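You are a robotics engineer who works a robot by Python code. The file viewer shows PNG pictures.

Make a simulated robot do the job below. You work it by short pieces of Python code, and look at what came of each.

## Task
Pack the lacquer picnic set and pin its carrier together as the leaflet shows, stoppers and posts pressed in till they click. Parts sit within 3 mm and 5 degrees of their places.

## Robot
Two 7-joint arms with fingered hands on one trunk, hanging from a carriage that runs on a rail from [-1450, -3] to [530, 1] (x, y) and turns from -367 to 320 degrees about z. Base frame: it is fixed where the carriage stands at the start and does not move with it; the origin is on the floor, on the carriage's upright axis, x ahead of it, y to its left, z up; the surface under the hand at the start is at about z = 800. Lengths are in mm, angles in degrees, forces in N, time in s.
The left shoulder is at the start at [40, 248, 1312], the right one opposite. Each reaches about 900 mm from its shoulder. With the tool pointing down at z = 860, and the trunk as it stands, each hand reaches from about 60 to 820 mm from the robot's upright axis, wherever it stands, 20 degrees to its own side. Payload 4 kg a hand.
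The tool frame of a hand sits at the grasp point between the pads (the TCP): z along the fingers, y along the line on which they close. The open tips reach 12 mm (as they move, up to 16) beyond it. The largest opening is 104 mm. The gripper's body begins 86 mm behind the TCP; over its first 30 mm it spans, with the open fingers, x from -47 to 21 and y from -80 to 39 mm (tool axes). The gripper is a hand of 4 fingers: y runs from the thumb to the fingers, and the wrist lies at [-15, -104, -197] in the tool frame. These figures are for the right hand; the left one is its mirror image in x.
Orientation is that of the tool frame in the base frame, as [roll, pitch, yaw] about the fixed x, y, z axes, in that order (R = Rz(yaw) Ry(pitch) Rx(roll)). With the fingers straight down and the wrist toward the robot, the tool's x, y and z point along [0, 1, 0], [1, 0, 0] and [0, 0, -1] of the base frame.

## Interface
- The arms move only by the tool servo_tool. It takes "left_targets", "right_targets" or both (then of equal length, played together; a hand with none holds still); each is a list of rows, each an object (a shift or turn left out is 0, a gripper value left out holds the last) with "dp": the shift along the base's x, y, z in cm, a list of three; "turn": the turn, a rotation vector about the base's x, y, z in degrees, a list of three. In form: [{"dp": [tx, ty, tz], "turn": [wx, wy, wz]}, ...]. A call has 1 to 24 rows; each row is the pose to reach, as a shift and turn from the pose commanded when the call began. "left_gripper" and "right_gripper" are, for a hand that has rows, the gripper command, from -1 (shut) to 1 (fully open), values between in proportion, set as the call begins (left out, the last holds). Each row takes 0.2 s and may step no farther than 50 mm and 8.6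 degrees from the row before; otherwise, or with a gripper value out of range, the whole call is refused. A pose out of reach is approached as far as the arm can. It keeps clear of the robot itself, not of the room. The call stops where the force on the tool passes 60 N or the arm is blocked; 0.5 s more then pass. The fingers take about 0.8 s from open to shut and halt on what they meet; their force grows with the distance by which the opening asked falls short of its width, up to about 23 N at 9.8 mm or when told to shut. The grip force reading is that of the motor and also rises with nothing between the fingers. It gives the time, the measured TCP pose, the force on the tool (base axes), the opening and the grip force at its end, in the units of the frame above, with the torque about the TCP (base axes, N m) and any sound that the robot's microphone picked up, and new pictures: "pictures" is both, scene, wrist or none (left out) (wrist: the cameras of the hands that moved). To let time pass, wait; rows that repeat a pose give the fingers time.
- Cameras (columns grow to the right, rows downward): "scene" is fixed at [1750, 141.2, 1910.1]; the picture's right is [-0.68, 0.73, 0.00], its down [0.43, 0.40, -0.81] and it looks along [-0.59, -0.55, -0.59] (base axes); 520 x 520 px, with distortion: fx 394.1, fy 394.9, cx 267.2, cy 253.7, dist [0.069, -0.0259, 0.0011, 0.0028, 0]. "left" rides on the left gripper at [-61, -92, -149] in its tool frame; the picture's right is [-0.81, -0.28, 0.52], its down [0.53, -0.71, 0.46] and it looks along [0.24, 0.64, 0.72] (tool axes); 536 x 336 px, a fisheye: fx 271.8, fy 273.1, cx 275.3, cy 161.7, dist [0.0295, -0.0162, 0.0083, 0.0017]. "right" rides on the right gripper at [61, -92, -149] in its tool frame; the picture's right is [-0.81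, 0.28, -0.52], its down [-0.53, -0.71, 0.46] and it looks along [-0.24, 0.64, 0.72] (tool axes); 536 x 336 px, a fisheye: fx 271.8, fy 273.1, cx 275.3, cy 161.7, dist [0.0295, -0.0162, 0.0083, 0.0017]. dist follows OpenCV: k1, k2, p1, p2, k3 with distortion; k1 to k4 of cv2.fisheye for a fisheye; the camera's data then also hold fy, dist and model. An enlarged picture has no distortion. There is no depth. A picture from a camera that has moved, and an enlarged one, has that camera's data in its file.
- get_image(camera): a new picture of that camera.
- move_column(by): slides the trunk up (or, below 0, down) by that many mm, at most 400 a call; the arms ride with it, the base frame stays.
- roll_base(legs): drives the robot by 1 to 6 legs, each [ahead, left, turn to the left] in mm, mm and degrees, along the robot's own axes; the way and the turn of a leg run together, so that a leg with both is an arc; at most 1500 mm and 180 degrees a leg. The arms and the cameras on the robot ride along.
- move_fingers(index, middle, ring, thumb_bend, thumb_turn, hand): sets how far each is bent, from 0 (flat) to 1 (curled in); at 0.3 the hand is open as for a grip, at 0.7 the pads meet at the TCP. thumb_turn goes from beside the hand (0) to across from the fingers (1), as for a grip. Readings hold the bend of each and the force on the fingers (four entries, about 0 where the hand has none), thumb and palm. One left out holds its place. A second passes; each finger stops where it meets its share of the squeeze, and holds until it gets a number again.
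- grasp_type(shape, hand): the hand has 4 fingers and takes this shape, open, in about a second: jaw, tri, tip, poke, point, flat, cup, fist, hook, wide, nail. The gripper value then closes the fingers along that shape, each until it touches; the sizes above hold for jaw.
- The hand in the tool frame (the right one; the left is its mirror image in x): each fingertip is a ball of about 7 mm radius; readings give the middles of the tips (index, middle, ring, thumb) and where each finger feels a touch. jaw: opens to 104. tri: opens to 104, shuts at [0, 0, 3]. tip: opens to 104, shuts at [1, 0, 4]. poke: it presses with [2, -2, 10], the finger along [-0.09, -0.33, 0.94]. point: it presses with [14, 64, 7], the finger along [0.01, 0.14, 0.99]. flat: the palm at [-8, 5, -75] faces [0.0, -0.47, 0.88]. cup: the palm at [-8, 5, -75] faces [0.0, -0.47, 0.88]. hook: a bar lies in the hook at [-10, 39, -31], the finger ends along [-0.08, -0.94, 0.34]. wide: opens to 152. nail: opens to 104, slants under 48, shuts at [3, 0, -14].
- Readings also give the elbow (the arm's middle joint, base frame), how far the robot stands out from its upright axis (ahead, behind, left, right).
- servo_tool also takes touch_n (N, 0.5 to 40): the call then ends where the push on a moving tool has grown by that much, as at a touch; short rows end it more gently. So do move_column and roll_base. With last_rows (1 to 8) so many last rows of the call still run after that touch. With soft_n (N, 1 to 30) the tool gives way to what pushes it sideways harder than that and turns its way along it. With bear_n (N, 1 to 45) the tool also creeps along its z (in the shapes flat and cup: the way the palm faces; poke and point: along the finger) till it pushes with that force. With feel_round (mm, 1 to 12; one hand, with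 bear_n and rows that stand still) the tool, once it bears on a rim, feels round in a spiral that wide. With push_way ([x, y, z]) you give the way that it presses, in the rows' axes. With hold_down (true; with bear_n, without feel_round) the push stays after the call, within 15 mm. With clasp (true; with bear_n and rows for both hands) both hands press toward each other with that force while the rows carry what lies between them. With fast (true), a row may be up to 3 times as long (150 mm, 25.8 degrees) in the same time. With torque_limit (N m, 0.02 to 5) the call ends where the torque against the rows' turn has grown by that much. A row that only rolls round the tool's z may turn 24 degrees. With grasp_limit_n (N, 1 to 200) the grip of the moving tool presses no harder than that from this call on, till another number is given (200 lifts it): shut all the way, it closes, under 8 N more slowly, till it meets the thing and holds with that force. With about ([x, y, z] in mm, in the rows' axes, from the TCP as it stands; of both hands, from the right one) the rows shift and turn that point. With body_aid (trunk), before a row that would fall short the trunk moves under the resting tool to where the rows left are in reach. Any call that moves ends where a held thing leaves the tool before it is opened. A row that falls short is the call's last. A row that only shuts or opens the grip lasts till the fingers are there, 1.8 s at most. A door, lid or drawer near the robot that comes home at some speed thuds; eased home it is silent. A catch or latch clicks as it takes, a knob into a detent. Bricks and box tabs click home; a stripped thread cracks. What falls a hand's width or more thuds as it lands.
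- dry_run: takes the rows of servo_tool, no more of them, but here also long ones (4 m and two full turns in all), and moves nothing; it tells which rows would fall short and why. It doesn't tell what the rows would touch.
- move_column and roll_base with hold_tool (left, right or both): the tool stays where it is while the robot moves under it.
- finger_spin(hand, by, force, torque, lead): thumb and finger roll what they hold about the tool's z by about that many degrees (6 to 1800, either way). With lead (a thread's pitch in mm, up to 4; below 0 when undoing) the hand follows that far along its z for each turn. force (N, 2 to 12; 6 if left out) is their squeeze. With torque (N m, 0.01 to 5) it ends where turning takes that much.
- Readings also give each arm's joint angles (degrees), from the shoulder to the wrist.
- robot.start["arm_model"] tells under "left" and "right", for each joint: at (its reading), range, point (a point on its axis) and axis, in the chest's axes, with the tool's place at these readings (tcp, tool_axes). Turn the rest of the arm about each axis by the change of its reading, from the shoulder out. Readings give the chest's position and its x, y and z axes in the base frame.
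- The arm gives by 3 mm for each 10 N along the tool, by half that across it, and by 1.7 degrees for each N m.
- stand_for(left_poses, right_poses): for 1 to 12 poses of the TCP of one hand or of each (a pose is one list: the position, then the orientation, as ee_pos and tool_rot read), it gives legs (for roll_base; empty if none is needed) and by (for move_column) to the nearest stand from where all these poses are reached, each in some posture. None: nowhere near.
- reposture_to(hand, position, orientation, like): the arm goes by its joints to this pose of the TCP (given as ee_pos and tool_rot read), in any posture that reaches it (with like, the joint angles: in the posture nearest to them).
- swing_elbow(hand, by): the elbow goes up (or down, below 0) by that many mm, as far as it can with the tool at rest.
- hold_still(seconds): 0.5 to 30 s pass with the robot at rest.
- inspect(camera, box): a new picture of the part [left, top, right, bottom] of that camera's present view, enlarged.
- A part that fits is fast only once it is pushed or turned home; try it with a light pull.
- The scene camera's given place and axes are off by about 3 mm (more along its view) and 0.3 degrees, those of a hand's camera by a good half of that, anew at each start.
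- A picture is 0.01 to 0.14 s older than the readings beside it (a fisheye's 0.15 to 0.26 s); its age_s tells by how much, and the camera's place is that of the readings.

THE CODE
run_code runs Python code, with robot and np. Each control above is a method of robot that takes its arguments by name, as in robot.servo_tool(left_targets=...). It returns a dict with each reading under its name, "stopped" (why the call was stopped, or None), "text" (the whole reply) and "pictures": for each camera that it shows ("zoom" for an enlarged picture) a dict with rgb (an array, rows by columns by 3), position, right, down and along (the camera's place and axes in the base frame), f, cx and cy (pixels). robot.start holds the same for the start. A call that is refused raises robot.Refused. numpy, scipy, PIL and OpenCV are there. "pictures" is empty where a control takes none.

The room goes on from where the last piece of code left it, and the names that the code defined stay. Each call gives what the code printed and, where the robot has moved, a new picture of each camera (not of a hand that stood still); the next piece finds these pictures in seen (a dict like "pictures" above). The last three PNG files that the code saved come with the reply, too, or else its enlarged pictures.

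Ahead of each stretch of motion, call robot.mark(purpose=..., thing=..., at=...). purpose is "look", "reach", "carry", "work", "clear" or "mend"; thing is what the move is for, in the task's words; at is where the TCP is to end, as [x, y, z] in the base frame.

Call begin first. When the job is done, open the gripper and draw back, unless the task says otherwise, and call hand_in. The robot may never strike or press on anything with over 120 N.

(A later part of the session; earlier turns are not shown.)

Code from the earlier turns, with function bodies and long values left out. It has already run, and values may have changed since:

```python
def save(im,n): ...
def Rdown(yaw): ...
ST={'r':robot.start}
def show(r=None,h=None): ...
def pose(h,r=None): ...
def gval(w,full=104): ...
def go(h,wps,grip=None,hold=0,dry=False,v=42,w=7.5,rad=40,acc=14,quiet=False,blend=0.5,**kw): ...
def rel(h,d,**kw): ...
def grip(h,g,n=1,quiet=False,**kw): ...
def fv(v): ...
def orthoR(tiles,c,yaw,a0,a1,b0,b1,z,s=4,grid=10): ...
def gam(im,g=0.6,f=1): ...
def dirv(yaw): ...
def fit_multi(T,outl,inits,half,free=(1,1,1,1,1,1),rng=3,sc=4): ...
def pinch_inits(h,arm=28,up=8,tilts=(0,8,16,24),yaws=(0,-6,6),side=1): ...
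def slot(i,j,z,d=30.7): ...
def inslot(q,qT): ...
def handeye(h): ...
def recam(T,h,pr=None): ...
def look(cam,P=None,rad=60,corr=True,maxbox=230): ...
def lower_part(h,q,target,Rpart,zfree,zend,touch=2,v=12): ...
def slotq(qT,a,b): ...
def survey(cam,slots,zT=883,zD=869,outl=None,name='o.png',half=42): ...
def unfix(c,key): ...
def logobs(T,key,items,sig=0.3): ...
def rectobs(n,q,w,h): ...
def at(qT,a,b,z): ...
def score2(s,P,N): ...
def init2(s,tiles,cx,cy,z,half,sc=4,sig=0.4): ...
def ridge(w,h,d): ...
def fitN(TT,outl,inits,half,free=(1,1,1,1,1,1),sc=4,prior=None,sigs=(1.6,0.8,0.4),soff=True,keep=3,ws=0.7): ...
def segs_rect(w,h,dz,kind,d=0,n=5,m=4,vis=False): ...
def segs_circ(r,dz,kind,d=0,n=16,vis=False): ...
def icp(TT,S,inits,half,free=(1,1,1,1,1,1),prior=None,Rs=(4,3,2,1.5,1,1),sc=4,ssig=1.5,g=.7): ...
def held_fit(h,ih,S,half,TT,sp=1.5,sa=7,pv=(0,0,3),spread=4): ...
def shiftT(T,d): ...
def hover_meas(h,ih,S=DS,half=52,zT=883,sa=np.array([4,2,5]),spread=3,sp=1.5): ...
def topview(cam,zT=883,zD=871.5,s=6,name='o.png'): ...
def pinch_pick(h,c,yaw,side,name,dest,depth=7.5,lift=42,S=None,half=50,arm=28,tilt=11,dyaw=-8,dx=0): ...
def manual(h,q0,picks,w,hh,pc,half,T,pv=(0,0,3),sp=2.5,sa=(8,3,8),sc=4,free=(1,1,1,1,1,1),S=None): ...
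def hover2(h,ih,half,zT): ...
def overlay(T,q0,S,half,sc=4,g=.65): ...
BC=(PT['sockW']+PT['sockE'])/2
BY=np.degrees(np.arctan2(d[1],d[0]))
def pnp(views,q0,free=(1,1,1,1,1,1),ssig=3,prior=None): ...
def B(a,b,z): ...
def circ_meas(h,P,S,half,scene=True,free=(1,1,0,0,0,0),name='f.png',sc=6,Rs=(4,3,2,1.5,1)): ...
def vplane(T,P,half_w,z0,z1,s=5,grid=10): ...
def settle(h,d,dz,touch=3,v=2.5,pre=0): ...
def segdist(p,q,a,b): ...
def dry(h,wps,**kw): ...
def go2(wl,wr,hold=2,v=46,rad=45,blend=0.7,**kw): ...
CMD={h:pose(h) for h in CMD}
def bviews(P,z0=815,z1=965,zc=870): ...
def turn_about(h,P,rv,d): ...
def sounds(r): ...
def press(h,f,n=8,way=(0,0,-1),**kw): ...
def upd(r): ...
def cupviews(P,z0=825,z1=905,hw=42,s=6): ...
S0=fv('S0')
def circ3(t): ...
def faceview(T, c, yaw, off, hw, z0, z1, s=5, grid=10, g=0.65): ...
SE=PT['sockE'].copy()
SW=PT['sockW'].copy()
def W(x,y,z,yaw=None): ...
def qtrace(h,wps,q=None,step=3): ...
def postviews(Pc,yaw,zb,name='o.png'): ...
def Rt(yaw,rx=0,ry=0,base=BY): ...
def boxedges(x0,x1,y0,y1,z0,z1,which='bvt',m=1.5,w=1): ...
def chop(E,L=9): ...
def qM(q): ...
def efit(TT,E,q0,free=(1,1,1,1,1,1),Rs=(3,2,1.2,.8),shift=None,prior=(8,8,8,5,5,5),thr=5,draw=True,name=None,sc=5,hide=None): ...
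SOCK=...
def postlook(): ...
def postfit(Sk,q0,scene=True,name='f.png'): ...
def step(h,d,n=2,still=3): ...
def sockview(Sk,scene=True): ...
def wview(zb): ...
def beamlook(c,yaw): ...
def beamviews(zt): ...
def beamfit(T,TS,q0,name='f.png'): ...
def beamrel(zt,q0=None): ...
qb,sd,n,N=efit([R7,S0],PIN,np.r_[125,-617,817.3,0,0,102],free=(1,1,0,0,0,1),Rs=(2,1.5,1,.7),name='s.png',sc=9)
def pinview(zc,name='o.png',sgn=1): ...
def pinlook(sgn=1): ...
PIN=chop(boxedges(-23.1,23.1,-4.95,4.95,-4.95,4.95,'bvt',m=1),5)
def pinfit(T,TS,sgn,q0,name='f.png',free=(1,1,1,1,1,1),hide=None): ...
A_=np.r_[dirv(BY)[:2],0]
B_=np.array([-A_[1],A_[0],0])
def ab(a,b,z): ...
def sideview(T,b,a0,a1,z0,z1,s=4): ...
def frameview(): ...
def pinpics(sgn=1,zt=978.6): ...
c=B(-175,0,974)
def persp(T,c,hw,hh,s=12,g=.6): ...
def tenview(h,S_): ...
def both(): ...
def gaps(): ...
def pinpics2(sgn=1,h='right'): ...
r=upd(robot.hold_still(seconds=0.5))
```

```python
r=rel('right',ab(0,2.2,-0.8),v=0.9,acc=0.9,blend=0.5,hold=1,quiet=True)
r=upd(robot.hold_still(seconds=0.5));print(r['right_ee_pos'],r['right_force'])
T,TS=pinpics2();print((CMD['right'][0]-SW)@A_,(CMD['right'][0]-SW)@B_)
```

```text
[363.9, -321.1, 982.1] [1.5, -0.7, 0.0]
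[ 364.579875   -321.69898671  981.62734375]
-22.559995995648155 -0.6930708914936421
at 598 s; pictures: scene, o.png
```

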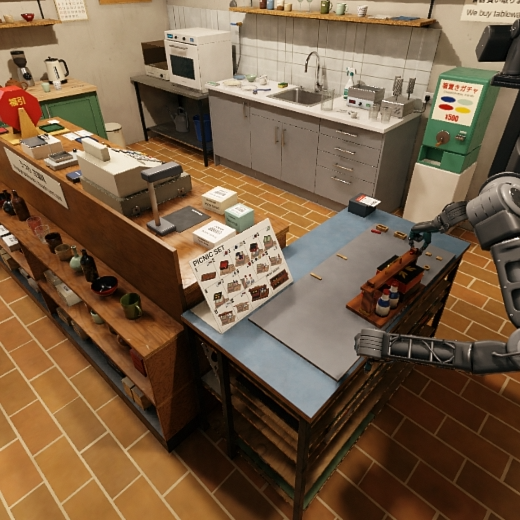

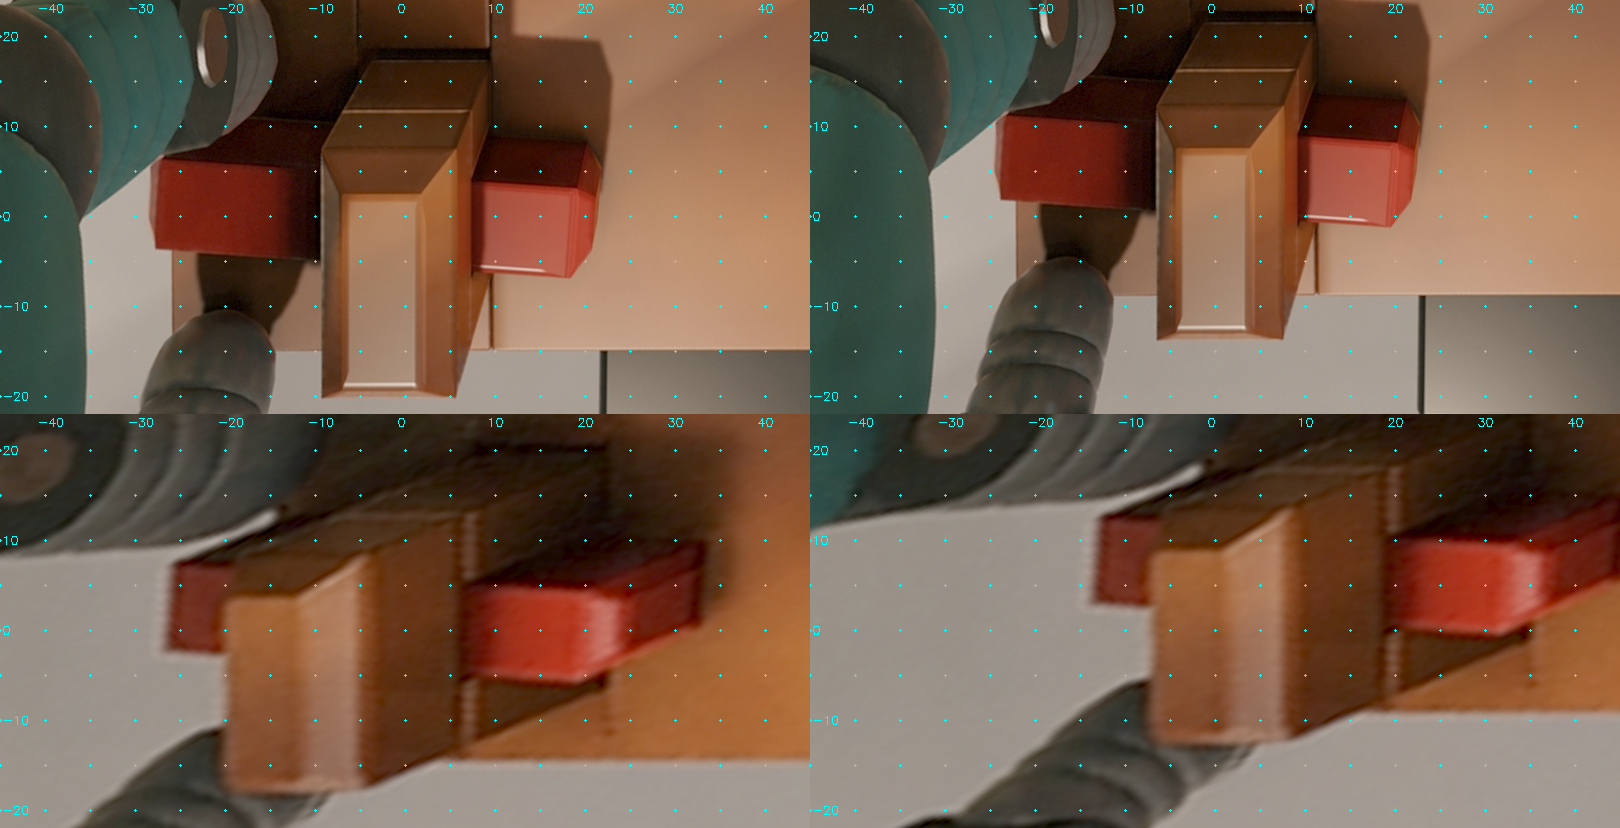

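```python
r=grip('right',-1,grasp_limit_n=2)
r=rel('right',ab(4.2,0,-0.3),v=0.9,acc=0.9,touch_n=1.5,blend=0.5)
r=upd(robot.hold_still(seconds=0.5));print(r['right_ee_pos'],r['right_force'])
T,TS=pinpics2()
```

```text
HEARD snap
stopped: None clock 599.3
right pos [363.8, -321.3, 982.1] rot [179.7, 0.0, -3.8] F [-0.4, -0.2, -0.6] T [-0.01, 0.01, 0.02] w 9.6 ff [1.6, 0.0, 0.0, 0.1, 1.5, 0.0] q [-5.0, 51.0, -51.0, 135.0, -10.0, -76.0, 74.0]
right_touch [[0.2, 2.7, 3.7], None, None, [-0.1, -6.9, 2.7]]
 tips [[1.0, 9.1, 3.8], [-9.1, -3.8, -50.3], [-25.4, -6.9, -58.2], [-0.7, -13.0, 2.3]] gf 1.7
stopped: None clock 600.6
right pos [368.8, -322.8, 980.4] rot [179.7, -0.1, -3.8] F [-0.4, -0.7, -0.3] T [0.02, 0.0, 0.0] w 9.7 ff [1.7, 0.1, 0.1, 0.0, 1.3, 0.0] q [-5.0, 50.0, -51.0, 134.0, -11.0, -77.0, 74.0]
right_touch [[1.0, 3.2, 3.8], None, None, [0.0, -6.4, 1.6]]
[368.8, -322.9, 980.5] [-0.9, -1.0, 0.2]
[ 368.78566192 -322.38343046  980.86367188]
at 601 s; pictures: scene, right, o.png
```

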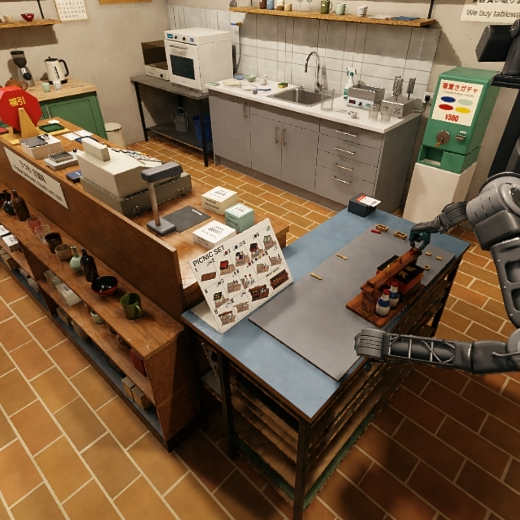

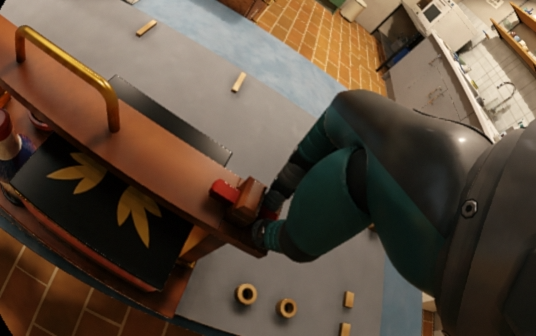

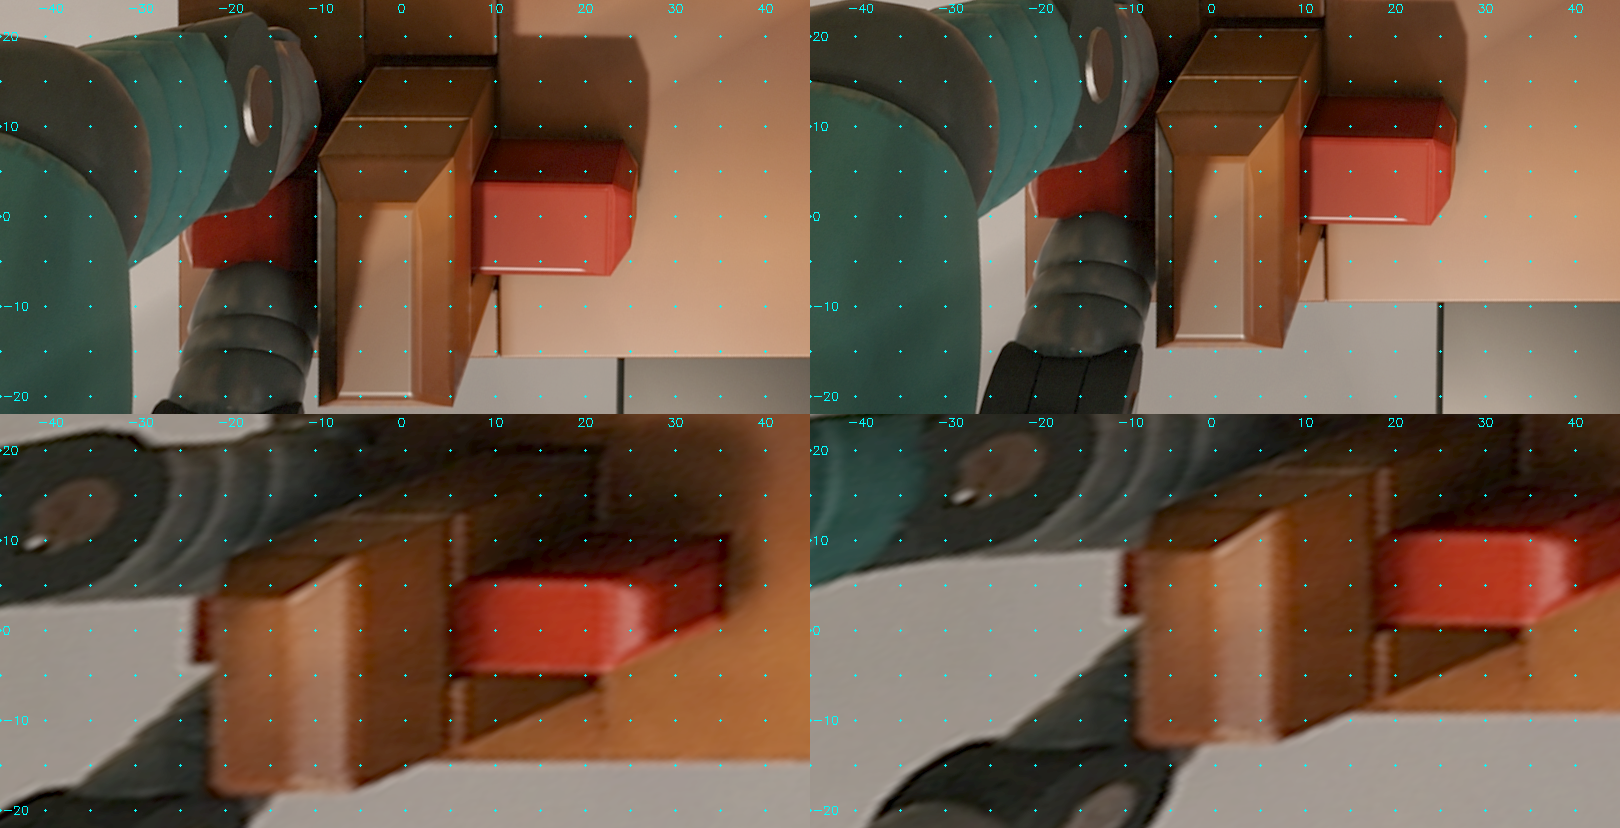

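```python
g=robot.get_image(camera='scene');print([k for k in g.keys()][:12], g['text'][:300])
robot.mark(purpose='clear',thing='pin 1',at=list(np.round(B(-185,0,1015))))
r=grip('right',gval(21),quiet=True);print(r['right_gripper_width'],r['right_finger forces'],r['right_force']);CMD['right']=pose('right')
r=upd(robot.hold_still(seconds=0.5))
T,TS=pinpics2()
GO2=3.0
yb=qb[5]-180;GB=qb[:2]-GO2*dirv(yb)[:2];print(GB,yb)
p0=CMD['right'][0]
wb=[(p0+ab(-8,0,12),None),(p0+ab(-35,0,32),None),W(250,-450,1000,-30),W(150,-590,905,-70),W(*GB,868,yb)]
print(dry('right',wb+[W(*GB,823)]))
```

```text
['stopped', 'text', 'taken', 'pictures'] taken
21.9 [0.0, 0.1, 0.0, 0.0, 0.0, 0.0] [0.5, 0.1, -0.1]
[ 368.8 -322.7  980.4]
[ 124.38902088 -613.1492917 ] -77.59561285485624
True
at 603 s; pictures: scene, right, o.png
```

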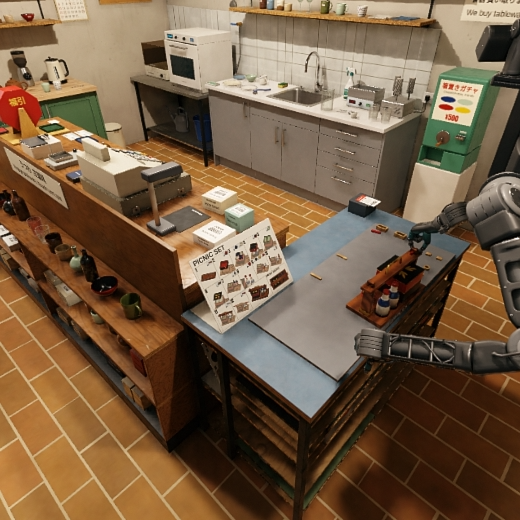

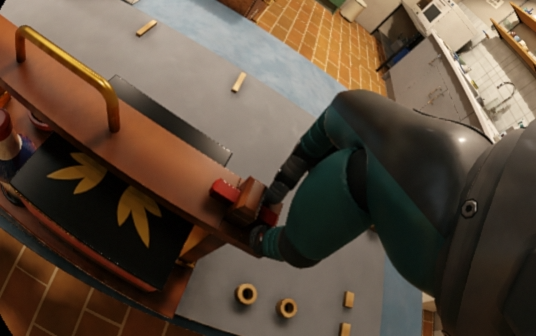

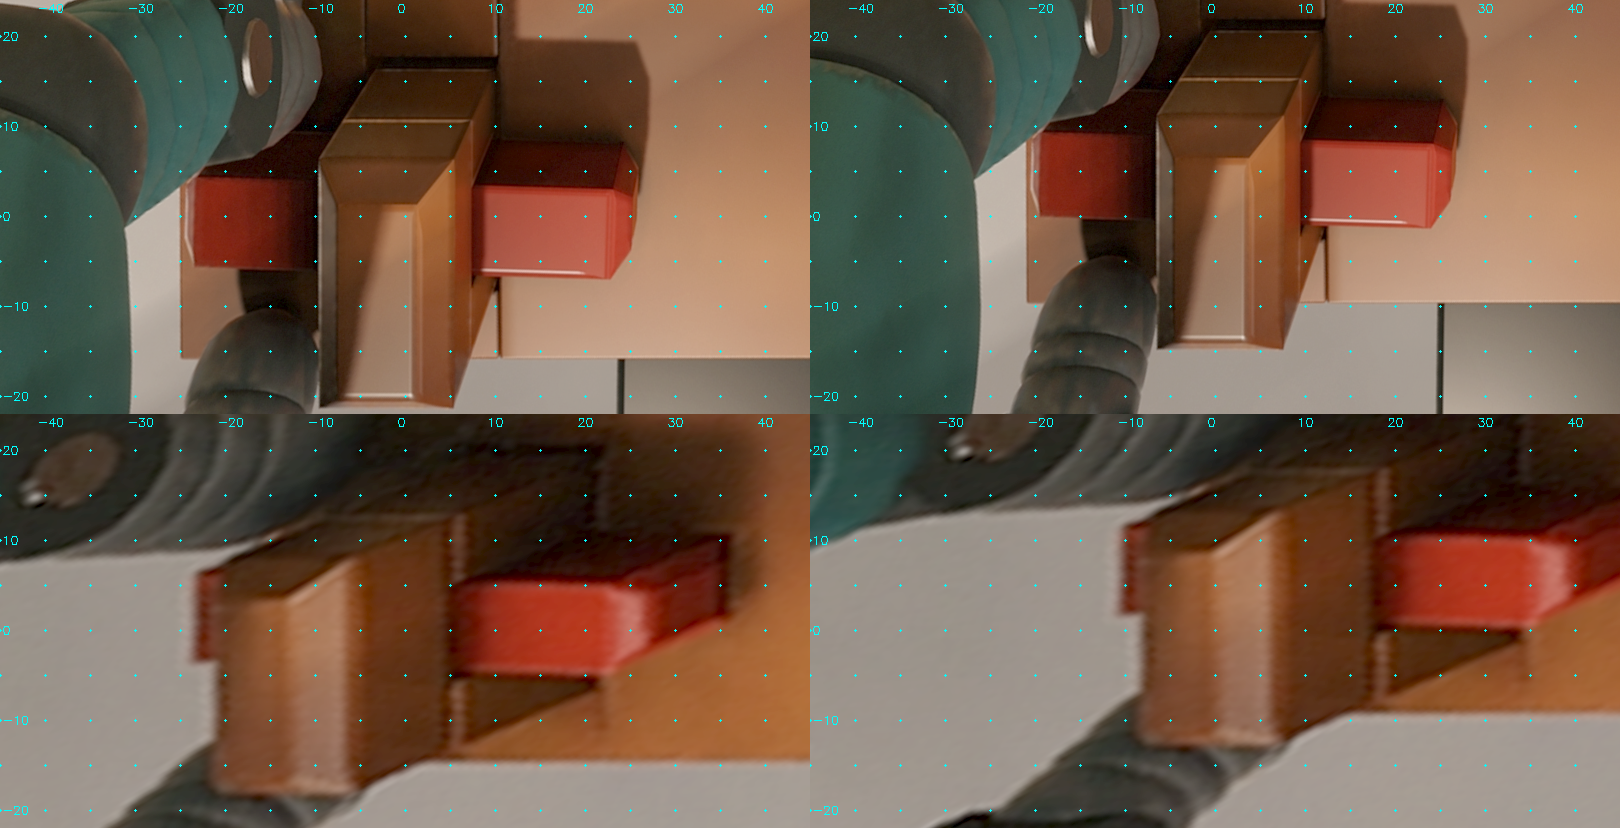

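```python
robot.mark(purpose='reach',thing='pin 2',at=[129,-633,824])
GB=qb[:2]+17.5*dirv(yb)[:2]
p0=CMD['right'][0]
wb=[(p0+ab(-10,0,10),None),(p0+ab(-40,0,30),None),W(250,-450,1000,-30),W(150,-600,905,-70),W(*GB,862,yb)]
if dry('right',wb+[W(*GB,823)]):
    r=go('right',wb,hold=1,v=38,acc=9,rad=20)
    r=upd(robot.hold_still(seconds=0.5));print(r['right_ee_pos'],CMD['right'][0])
T=look('right',qb[:3],36,maxbox=110)
p,R=CMD['right']
save(gam(orthoR(T,p,yb,-55,25,-45,25,822.3,10,5)),'o.png')
q,sd,n,N=efit([T],PIN,qb,free=(1,1,0,0,0,1),Rs=(3,2,1.5,1,.7),name='f.png',sc=9);print(np.round(q,2),sd,n,N)
TW=look('scene',np.r_[SW[:2],970],40,maxbox=70);TE=look('scene',np.r_[SE[:2],970],40,maxbox=70)
save(np.hstack([faceview(TW,SW,BY,7,32,940,1005,8,5),faceview(TE,SE,BY,7,32,940,1005,8,5)]),'v.png')
```

```text
right right hand would fall short: row 15 (row 15: the arm is stretched; short by 15.0 mm and 0.0 degrees; the last pose is in reach with the trunk moved by -150.0 mm; with body_aid the robot looks for a place from which the rows are in reach)
[ 119.84 -616.61  817.3     0.      0.     96.75] [0.92 7.96 0.   0.   0.   1.77] 3 5
at 603 s; pictures: scene, o.png, f.png, v.png
```

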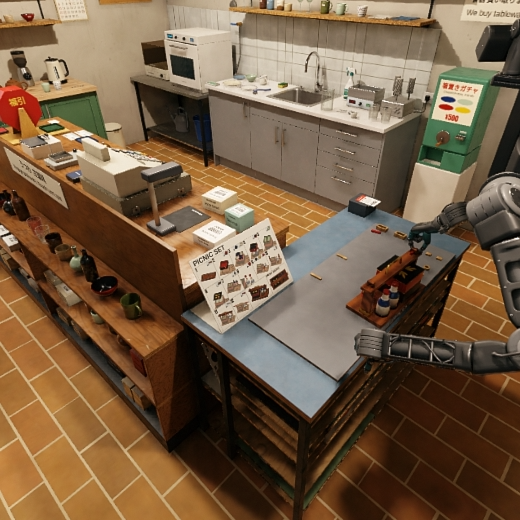

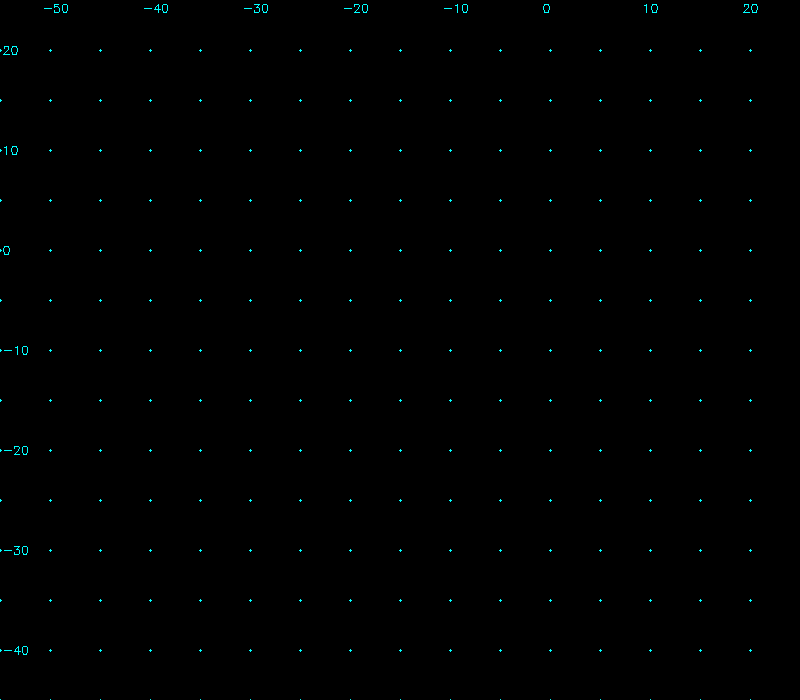

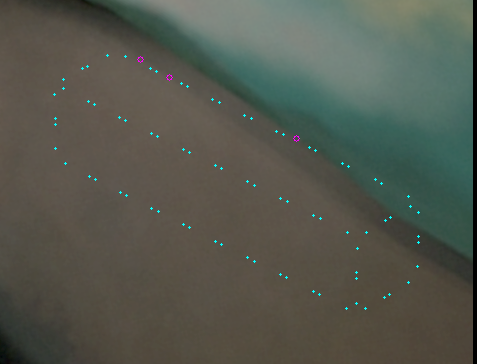

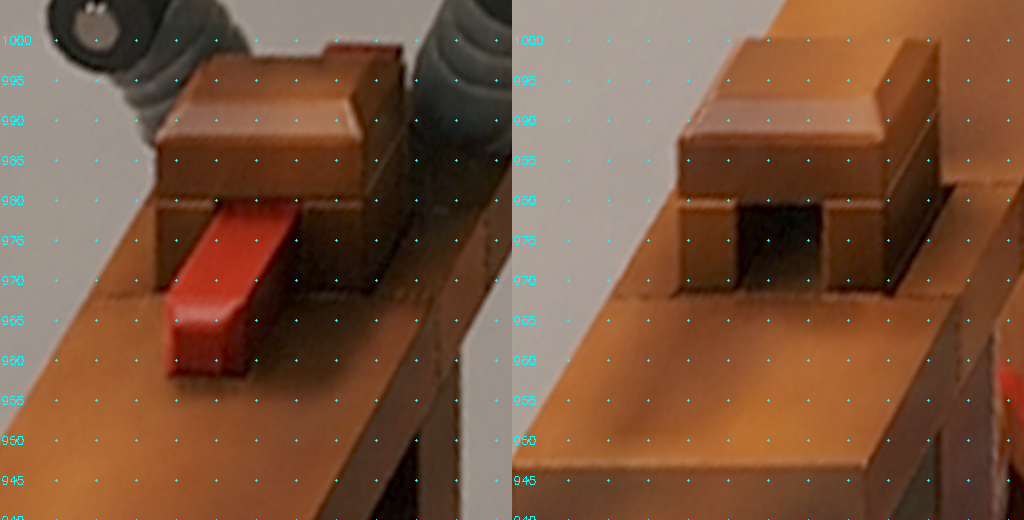

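```python
TS=[]
for P_ in (B(150,0,850),B(150,0,900),B(150,0,965),B(165,60,830),B(165,-60,830)): TS+=look('scene',P_,44,maxbox=75)
save(np.hstack([faceview(TS,SE,BY,7,40,815,1005,6,5),faceview(S0,SE,BY,7,40,815,1005,6,5)]),'v.png')
save(np.vstack([gam(orthoR(t,BC,BY,130,185,-90,90,832.5,5,5)).transpose(1,0,2) for t in (TS,S0)]).copy(),'o.png')
qs2,sd,n,N=efit([TS],SOCK,np.r_[SE+[.6,0,0],0,0,BY],free=(1,1,0,0,0,0),Rs=(2,1.2,.8,.6));print('sock scene',np.round(qs2[:3]-SE,2),sd,n,N)
```

```text
sock scene [1.15 0.76 0.  ] [0.18 0.17 0.   0.   0.   0.  ] 23 23
at 603 s; pictures: v.png, o.png
```

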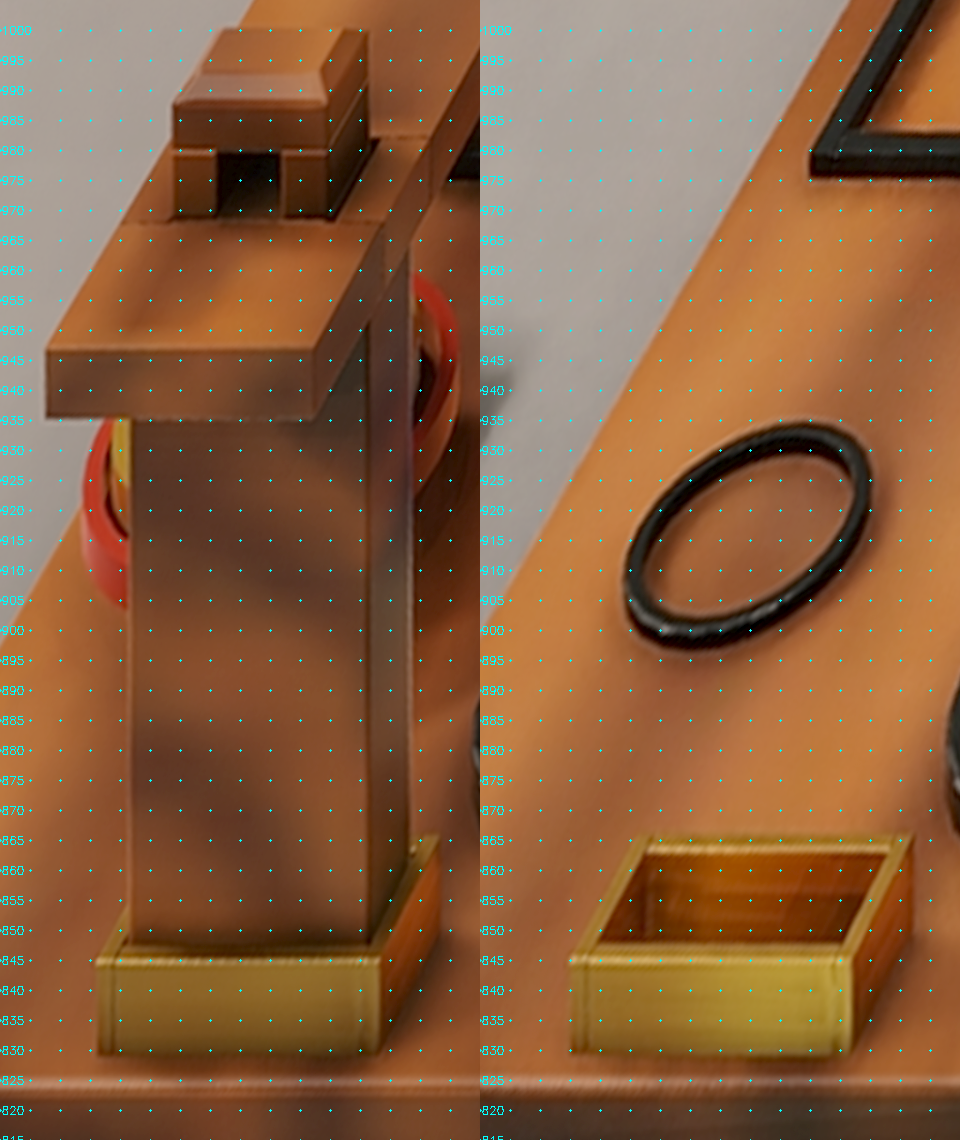

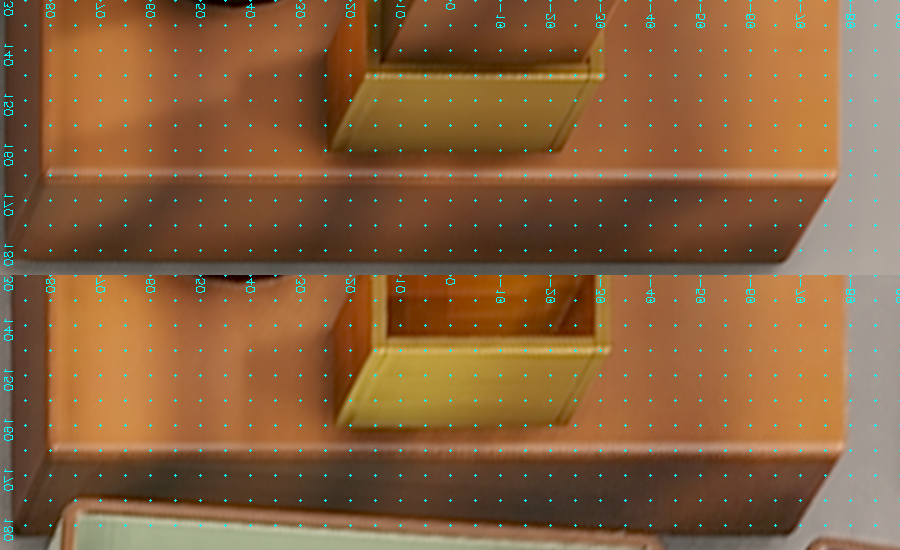

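```python
SE0=SE.copy();SE=SE+np.array([0.1,1.3,0]);BY0=BY;BY=-3.42;BC0=BC.copy();BC=BC.copy();BC[:2]=(SE[:2]+SW[:2])/2
A_=np.r_[dirv(BY)[:2],0];B_=np.array([-A_[1],A_[0],0]);print(B(150,0,0),SE)
robot.mark(purpose='reach',thing='pin 2',at=[129,-633,824])
p0=CMD['right'][0]
wb=[(p0+ab(-10,0,10),None),(p0+ab(-40,0,30),None),W(250,-450,1000,-30),W(150,-600,935,-70),W(*GB,905,yb)]
if dry('right',wb):
    r=go('right',wb,hold=0,v=38,acc=9,rad=20)
    r=upd(robot.move_column(by=-45));show(r)
    r=upd(robot.hold_still(seconds=0.5))
    for h in ('left','right'): CMD[h]=pose(h)
    print(r['right_ee_pos'],r['chest position'],dry('right',[W(*GB,822)]))
    T=look('right',qb[:3],36,maxbox=110)
    p,R=CMD['right']
    save(gam(orthoR(T,p,yb,-55,25,-45,25,822.3,10,5)),'o.png')
    q,sd,n,N=efit([T],PIN,qb,free=(1,1,0,0,0,1),Rs=(3,2,1.5,1,.7),name='f.png',sc=9);print(np.round(q,2),sd,n,N)
```

```text
[ 686.7263143  -340.31842875    0.        ] [ 686.84876619 -340.29421723  848.00615691]
stopped: None clock 606.5
right pos [129.3, -632.2, 905.5] rot [-179.6, 0.2, -77.5] F [-0.7, -1.3, -0.8] T [0.01, -0.03, 0.03] w 22.0 ff [0.0, 0.0, 0.0, 0.0, 0.0, 0.1] q [38.0, 21.0, -32.0, 47.0, -2.0, -78.0, 96.0]
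stopped: None clock 607.6
left pos [950.2, -187.8, 863.7] rot [-179.9, -0.1, -55.0] F [-0.2, 0.1, -0.5] T [0.01, -0.03, 0.02] w 42.1 ff [0.0, 0.0, 0.1, 0.0, 0.0, 0.0] q [-53.0, 36.0, 25.0, 110.0, 85.0, -57.0, -84.0]
right pos [128.5, -632.7, 861.0] rot [-179.7, 0.1, -77.5] F [0.0, 0.3, 0.1] T [0.01, 0.02, 0.0] w 22.0 ff [0.1, 0.1, 0.0, 0.1, 0.0, 0.0] q [38.0, 21.0, -33.0, 48.0, -1.0, -78.0, 96.0]
[128.8, -632.7, 860.8] [526.0, 1.2, 1392.5] True
[ 126.38 -617.81  817.3     0.      0.     94.23] [0.12 0.18 0.   0.   0.   0.43] 21 25
at 608 s; pictures: scene, right, left, o.png, f.png
```

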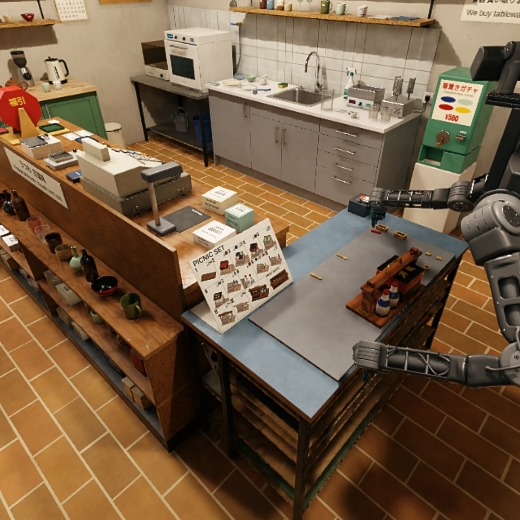

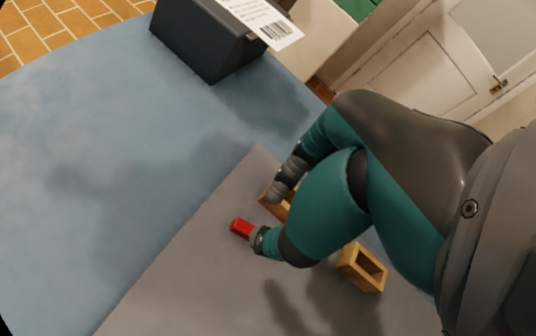

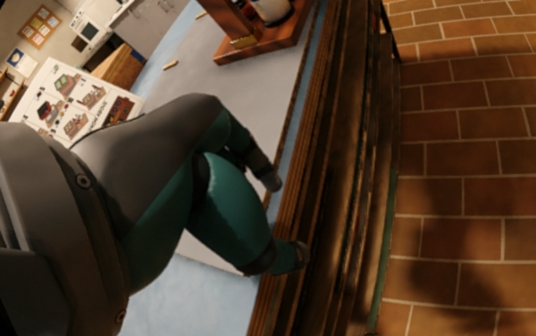

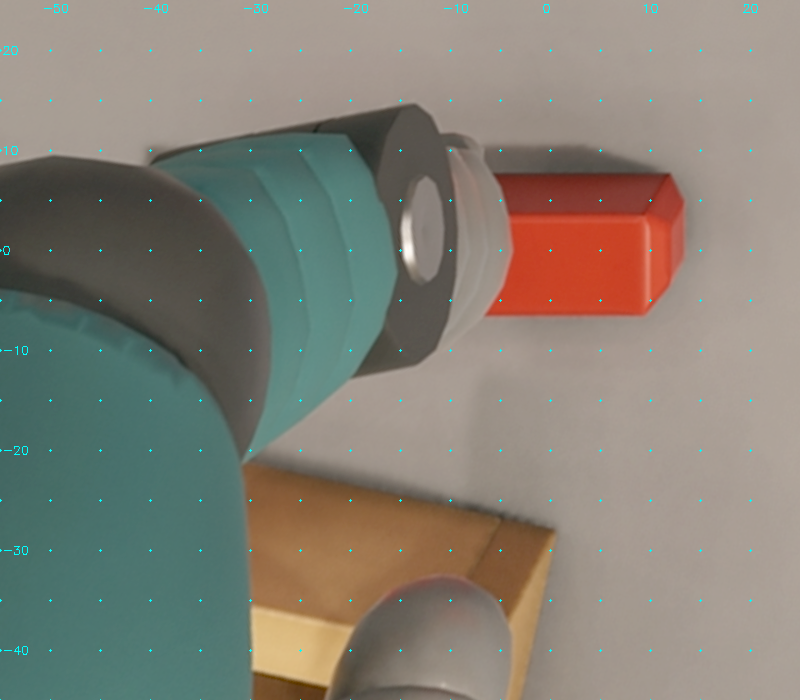

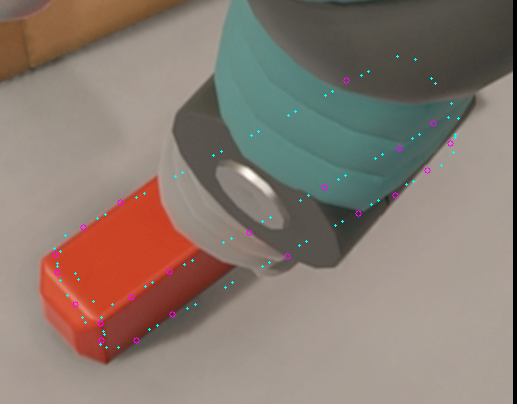

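```python
print(CMD['right']); print(pose('right')); print(yb)
im=robot.get_image(camera='right')
from PIL import Image
Image.fromarray(im['pictures']['right']['rgb']).resize((1072,672)).save('r.png')
im2=robot.get_image(camera='scene')
Image.fromarray(im2['pictures']['scene']['rgb']).resize((1040,1040)).save('s.png')
```

```text
(array([ 128.8, -632.7,  860.8]), array([[ 0.21643928, -0.9762846 ,  0.0047341 ],
       [-0.97629452, -0.21642773,  0.0028372 ],
       [-0.00174533, -0.00523596, -0.99998477]]))
(array([ 128.8, -632.7,  860.8]), array([[ 0.21643928, -0.9762846 ,  0.0047341 ],
       [-0.97629452, -0.21642773,  0.0028372 ],
       [-0.00174533, -0.00523596, -0.99998477]]))
-77.59561285485624
at 608 s; pictures: r.png, s.png
```

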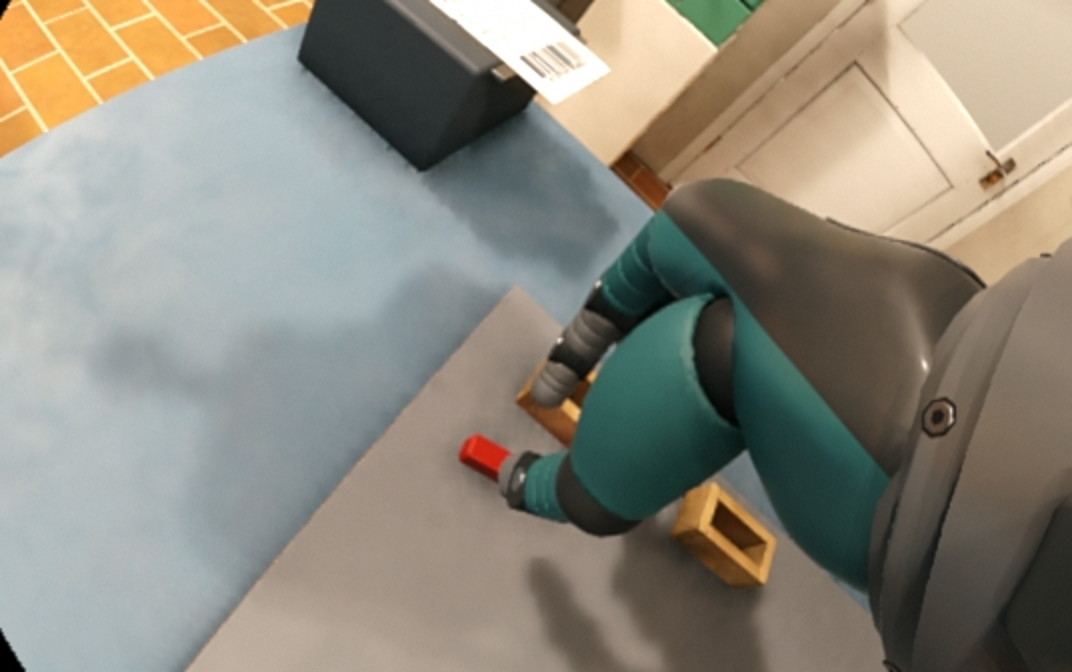

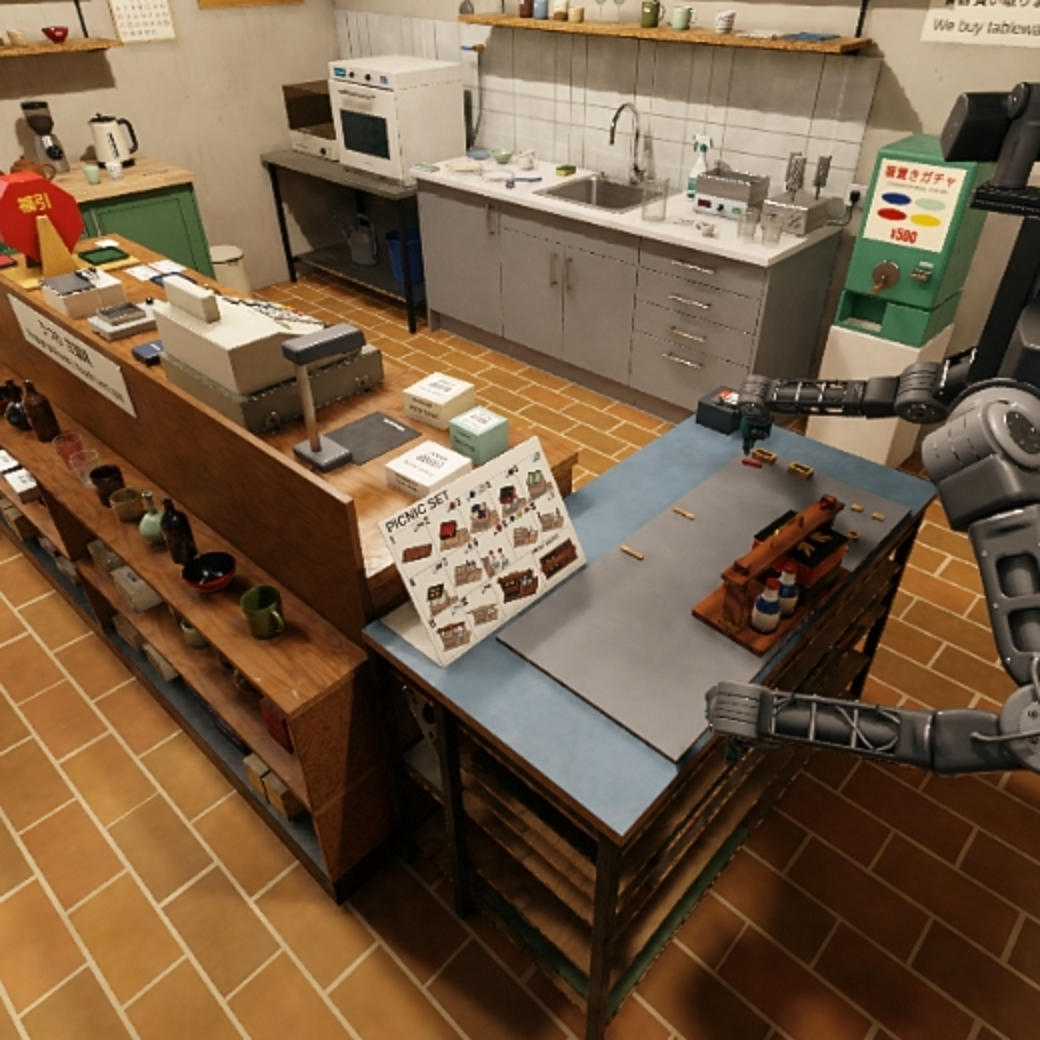

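```python
p=CMD['right'][0]+4.7*dirv(yb)-2.4*dirv(yb+90);p[2]=829
robot.mark(purpose='reach',thing='red pin',at=[float(p[0]),float(p[1]),825.])
r=go('right',[(np.r_[p[:2],846],Rdown(yb)),(p,Rdown(yb))],grip=gval(20),v=14,acc=6,hold=2,rad=8)
robot.hold_still(0.5)
pp=pose('right')[0];print(pp-p)
c=pp-10*dirv(yb);c[2]=818
T=look('right',c,36,maxbox=110);TS=look('scene',c,40,maxbox=70)
save(np.hstack([gam(orthoR(t,pp,yb,-55,20,-35,25,822.4,10,5)) for t in (T,TS)]),'o.png')
print(ST['r']['right_fingertips'])
```

```text
stopped: None clock 609.6
right pos [126.8, -635.8, 829.8] rot [179.8, 0.0, -77.4] F [0.2, 0.6, -0.6] T [0.0, 0.0, -0.02] w 22.0 ff [0.0, 0.1, 0.0, 0.0, 0.0, 0.0] q [41.0, 17.0, -34.0, 35.0, -3.0, -70.0, 98.0]
Traceback (most recent call last):
  File "code231", line 4, in <module>
    robot.hold_still(0.5)
    ~~~~~~~~~~~~~~~~^^^^^
TypeError: Robot.__getattr__.<locals>.call() takes 0 positional arguments but 1 was given
at 610 s; pictures: scene, right
```

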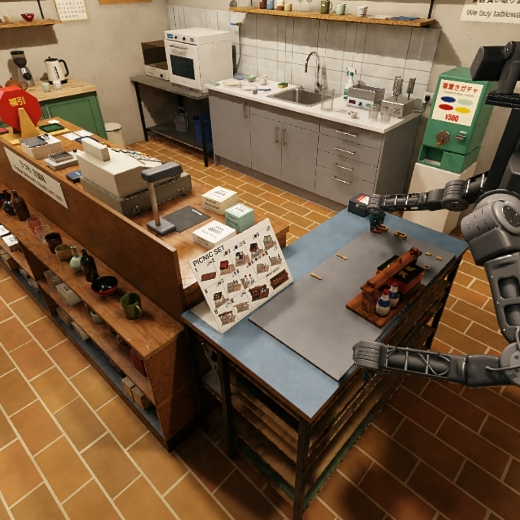

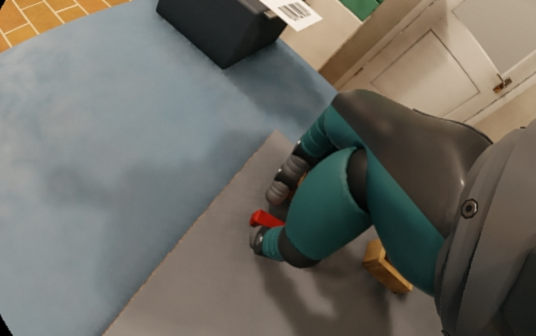

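```python
upd(robot.hold_still(seconds=0.5))
pp=pose('right')[0];print(pp-p)
c=pp-10*dirv(yb);c[2]=818
T=look('right',c,36,maxbox=110);TS=look('scene',c,40,maxbox=70)
save(np.hstack([gam(orthoR(t,pp,yb,-55,20,-35,25,822.4,10,5)) for t in (T,TS)]),'o.png')
print(ST['r']['right_fingertips'])
```

```text
[-0.66563352  1.90582668  1.        ]
[[-0.3, 17.3, 4.5], [-8.6, -3.8, -46.6], [-25.1, -7.3, -54.5], [0.9, -18.5, 2.2]]
at 610 s; pictures: scene, o.png
```

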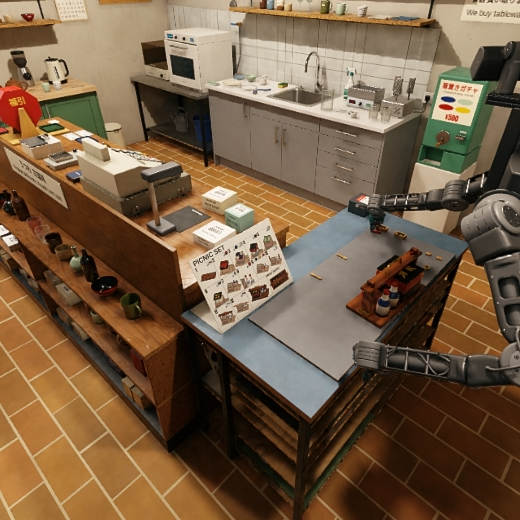

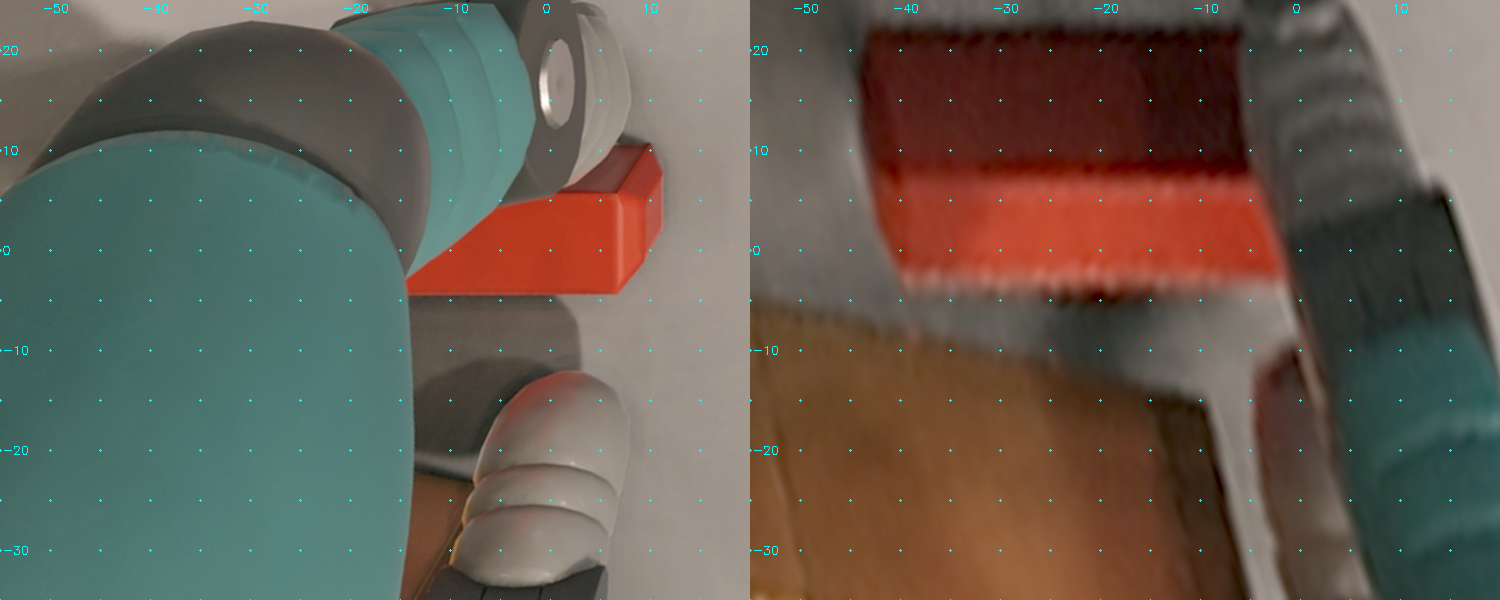

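```python
CMD['right']=pose('right')
tg=pp+1.4*dirv(yb)-0.2*dirv(yb+90)
r=go('right',[(np.r_[tg[:2],826.5],Rdown(yb)),(np.r_[tg[:2],823.5],Rdown(yb))],v=1.5,acc=1,rad=1,touch_n=1.3)
print(pose('right')[0]-tg, r['right_fingertips'])
```

```text
!! short by [-0.2 -1.5  1.9] 0.3
stopped: stopped in row 6 (right hand): the force on the tool changed by as much as was asked; the commanded pose now lies on the row's line, as far along as the tool got clock 611.9
right pos [126.7, -638.8, 825.4] rot [179.8, 0.0, -77.4] F [0.6, 0.4, -0.1] T [-0.03, 0.0, 0.02] w 21.9 ff [0.5, 0.0, 0.0, 0.0, 0.1, 0.0] q [43.0, 16.0, -34.0, 31.0, -4.0, -68.0, 98.0]
right_touch [[3.6, 18.7, 12.5], None, None, None]
[-0.20540299 -1.48971981 -4.6       ] [[0.8, 17.2, 4.0], [-8.6, -3.8, -46.6], [-25.1, -7.3, -54.5], [0.9, -18.5, 2.2]]
at 612 s; pictures: scene, right
```

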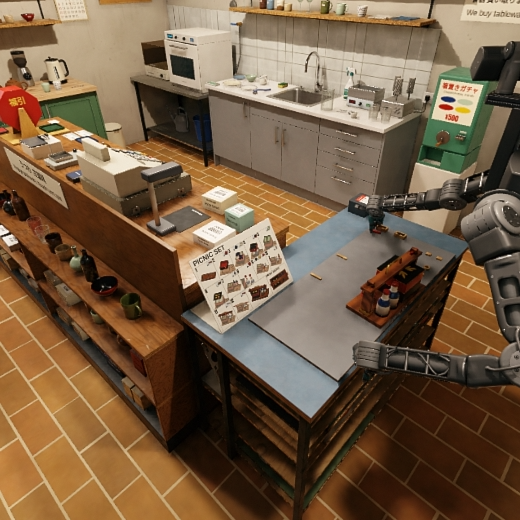

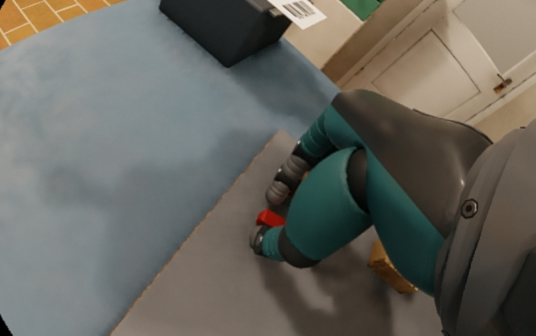

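```python
upd(robot.hold_still(seconds=0.5))
pp=pose('right')[0];print(pp)
c=pp-10*dirv(yb);c[2]=818
T=look('right',c,36,maxbox=110);TS=look('scene',c,40,maxbox=70)
save(np.hstack([gam(orthoR(t,pp,yb,-55,20,-35,25,822.4,10,5)) for t in (T,TS)]),'o.png')
print(ST['r']['right_fingertips'],ST['r']['right_finger forces'],ST['r'].get('right_mean force'))
```

```text
[ 126.5 -638.7  825.4]
[[0.0, 16.6, 3.9], [-8.6, -3.8, -46.6], [-25.1, -7.3, -54.5], [0.9, -18.5, 2.2]] [0.5, 0.1, 0.0, 0.1, 0.1, 0.0] [0.24, -0.12, 0.36]
at 612 s; pictures: scene, o.png
```

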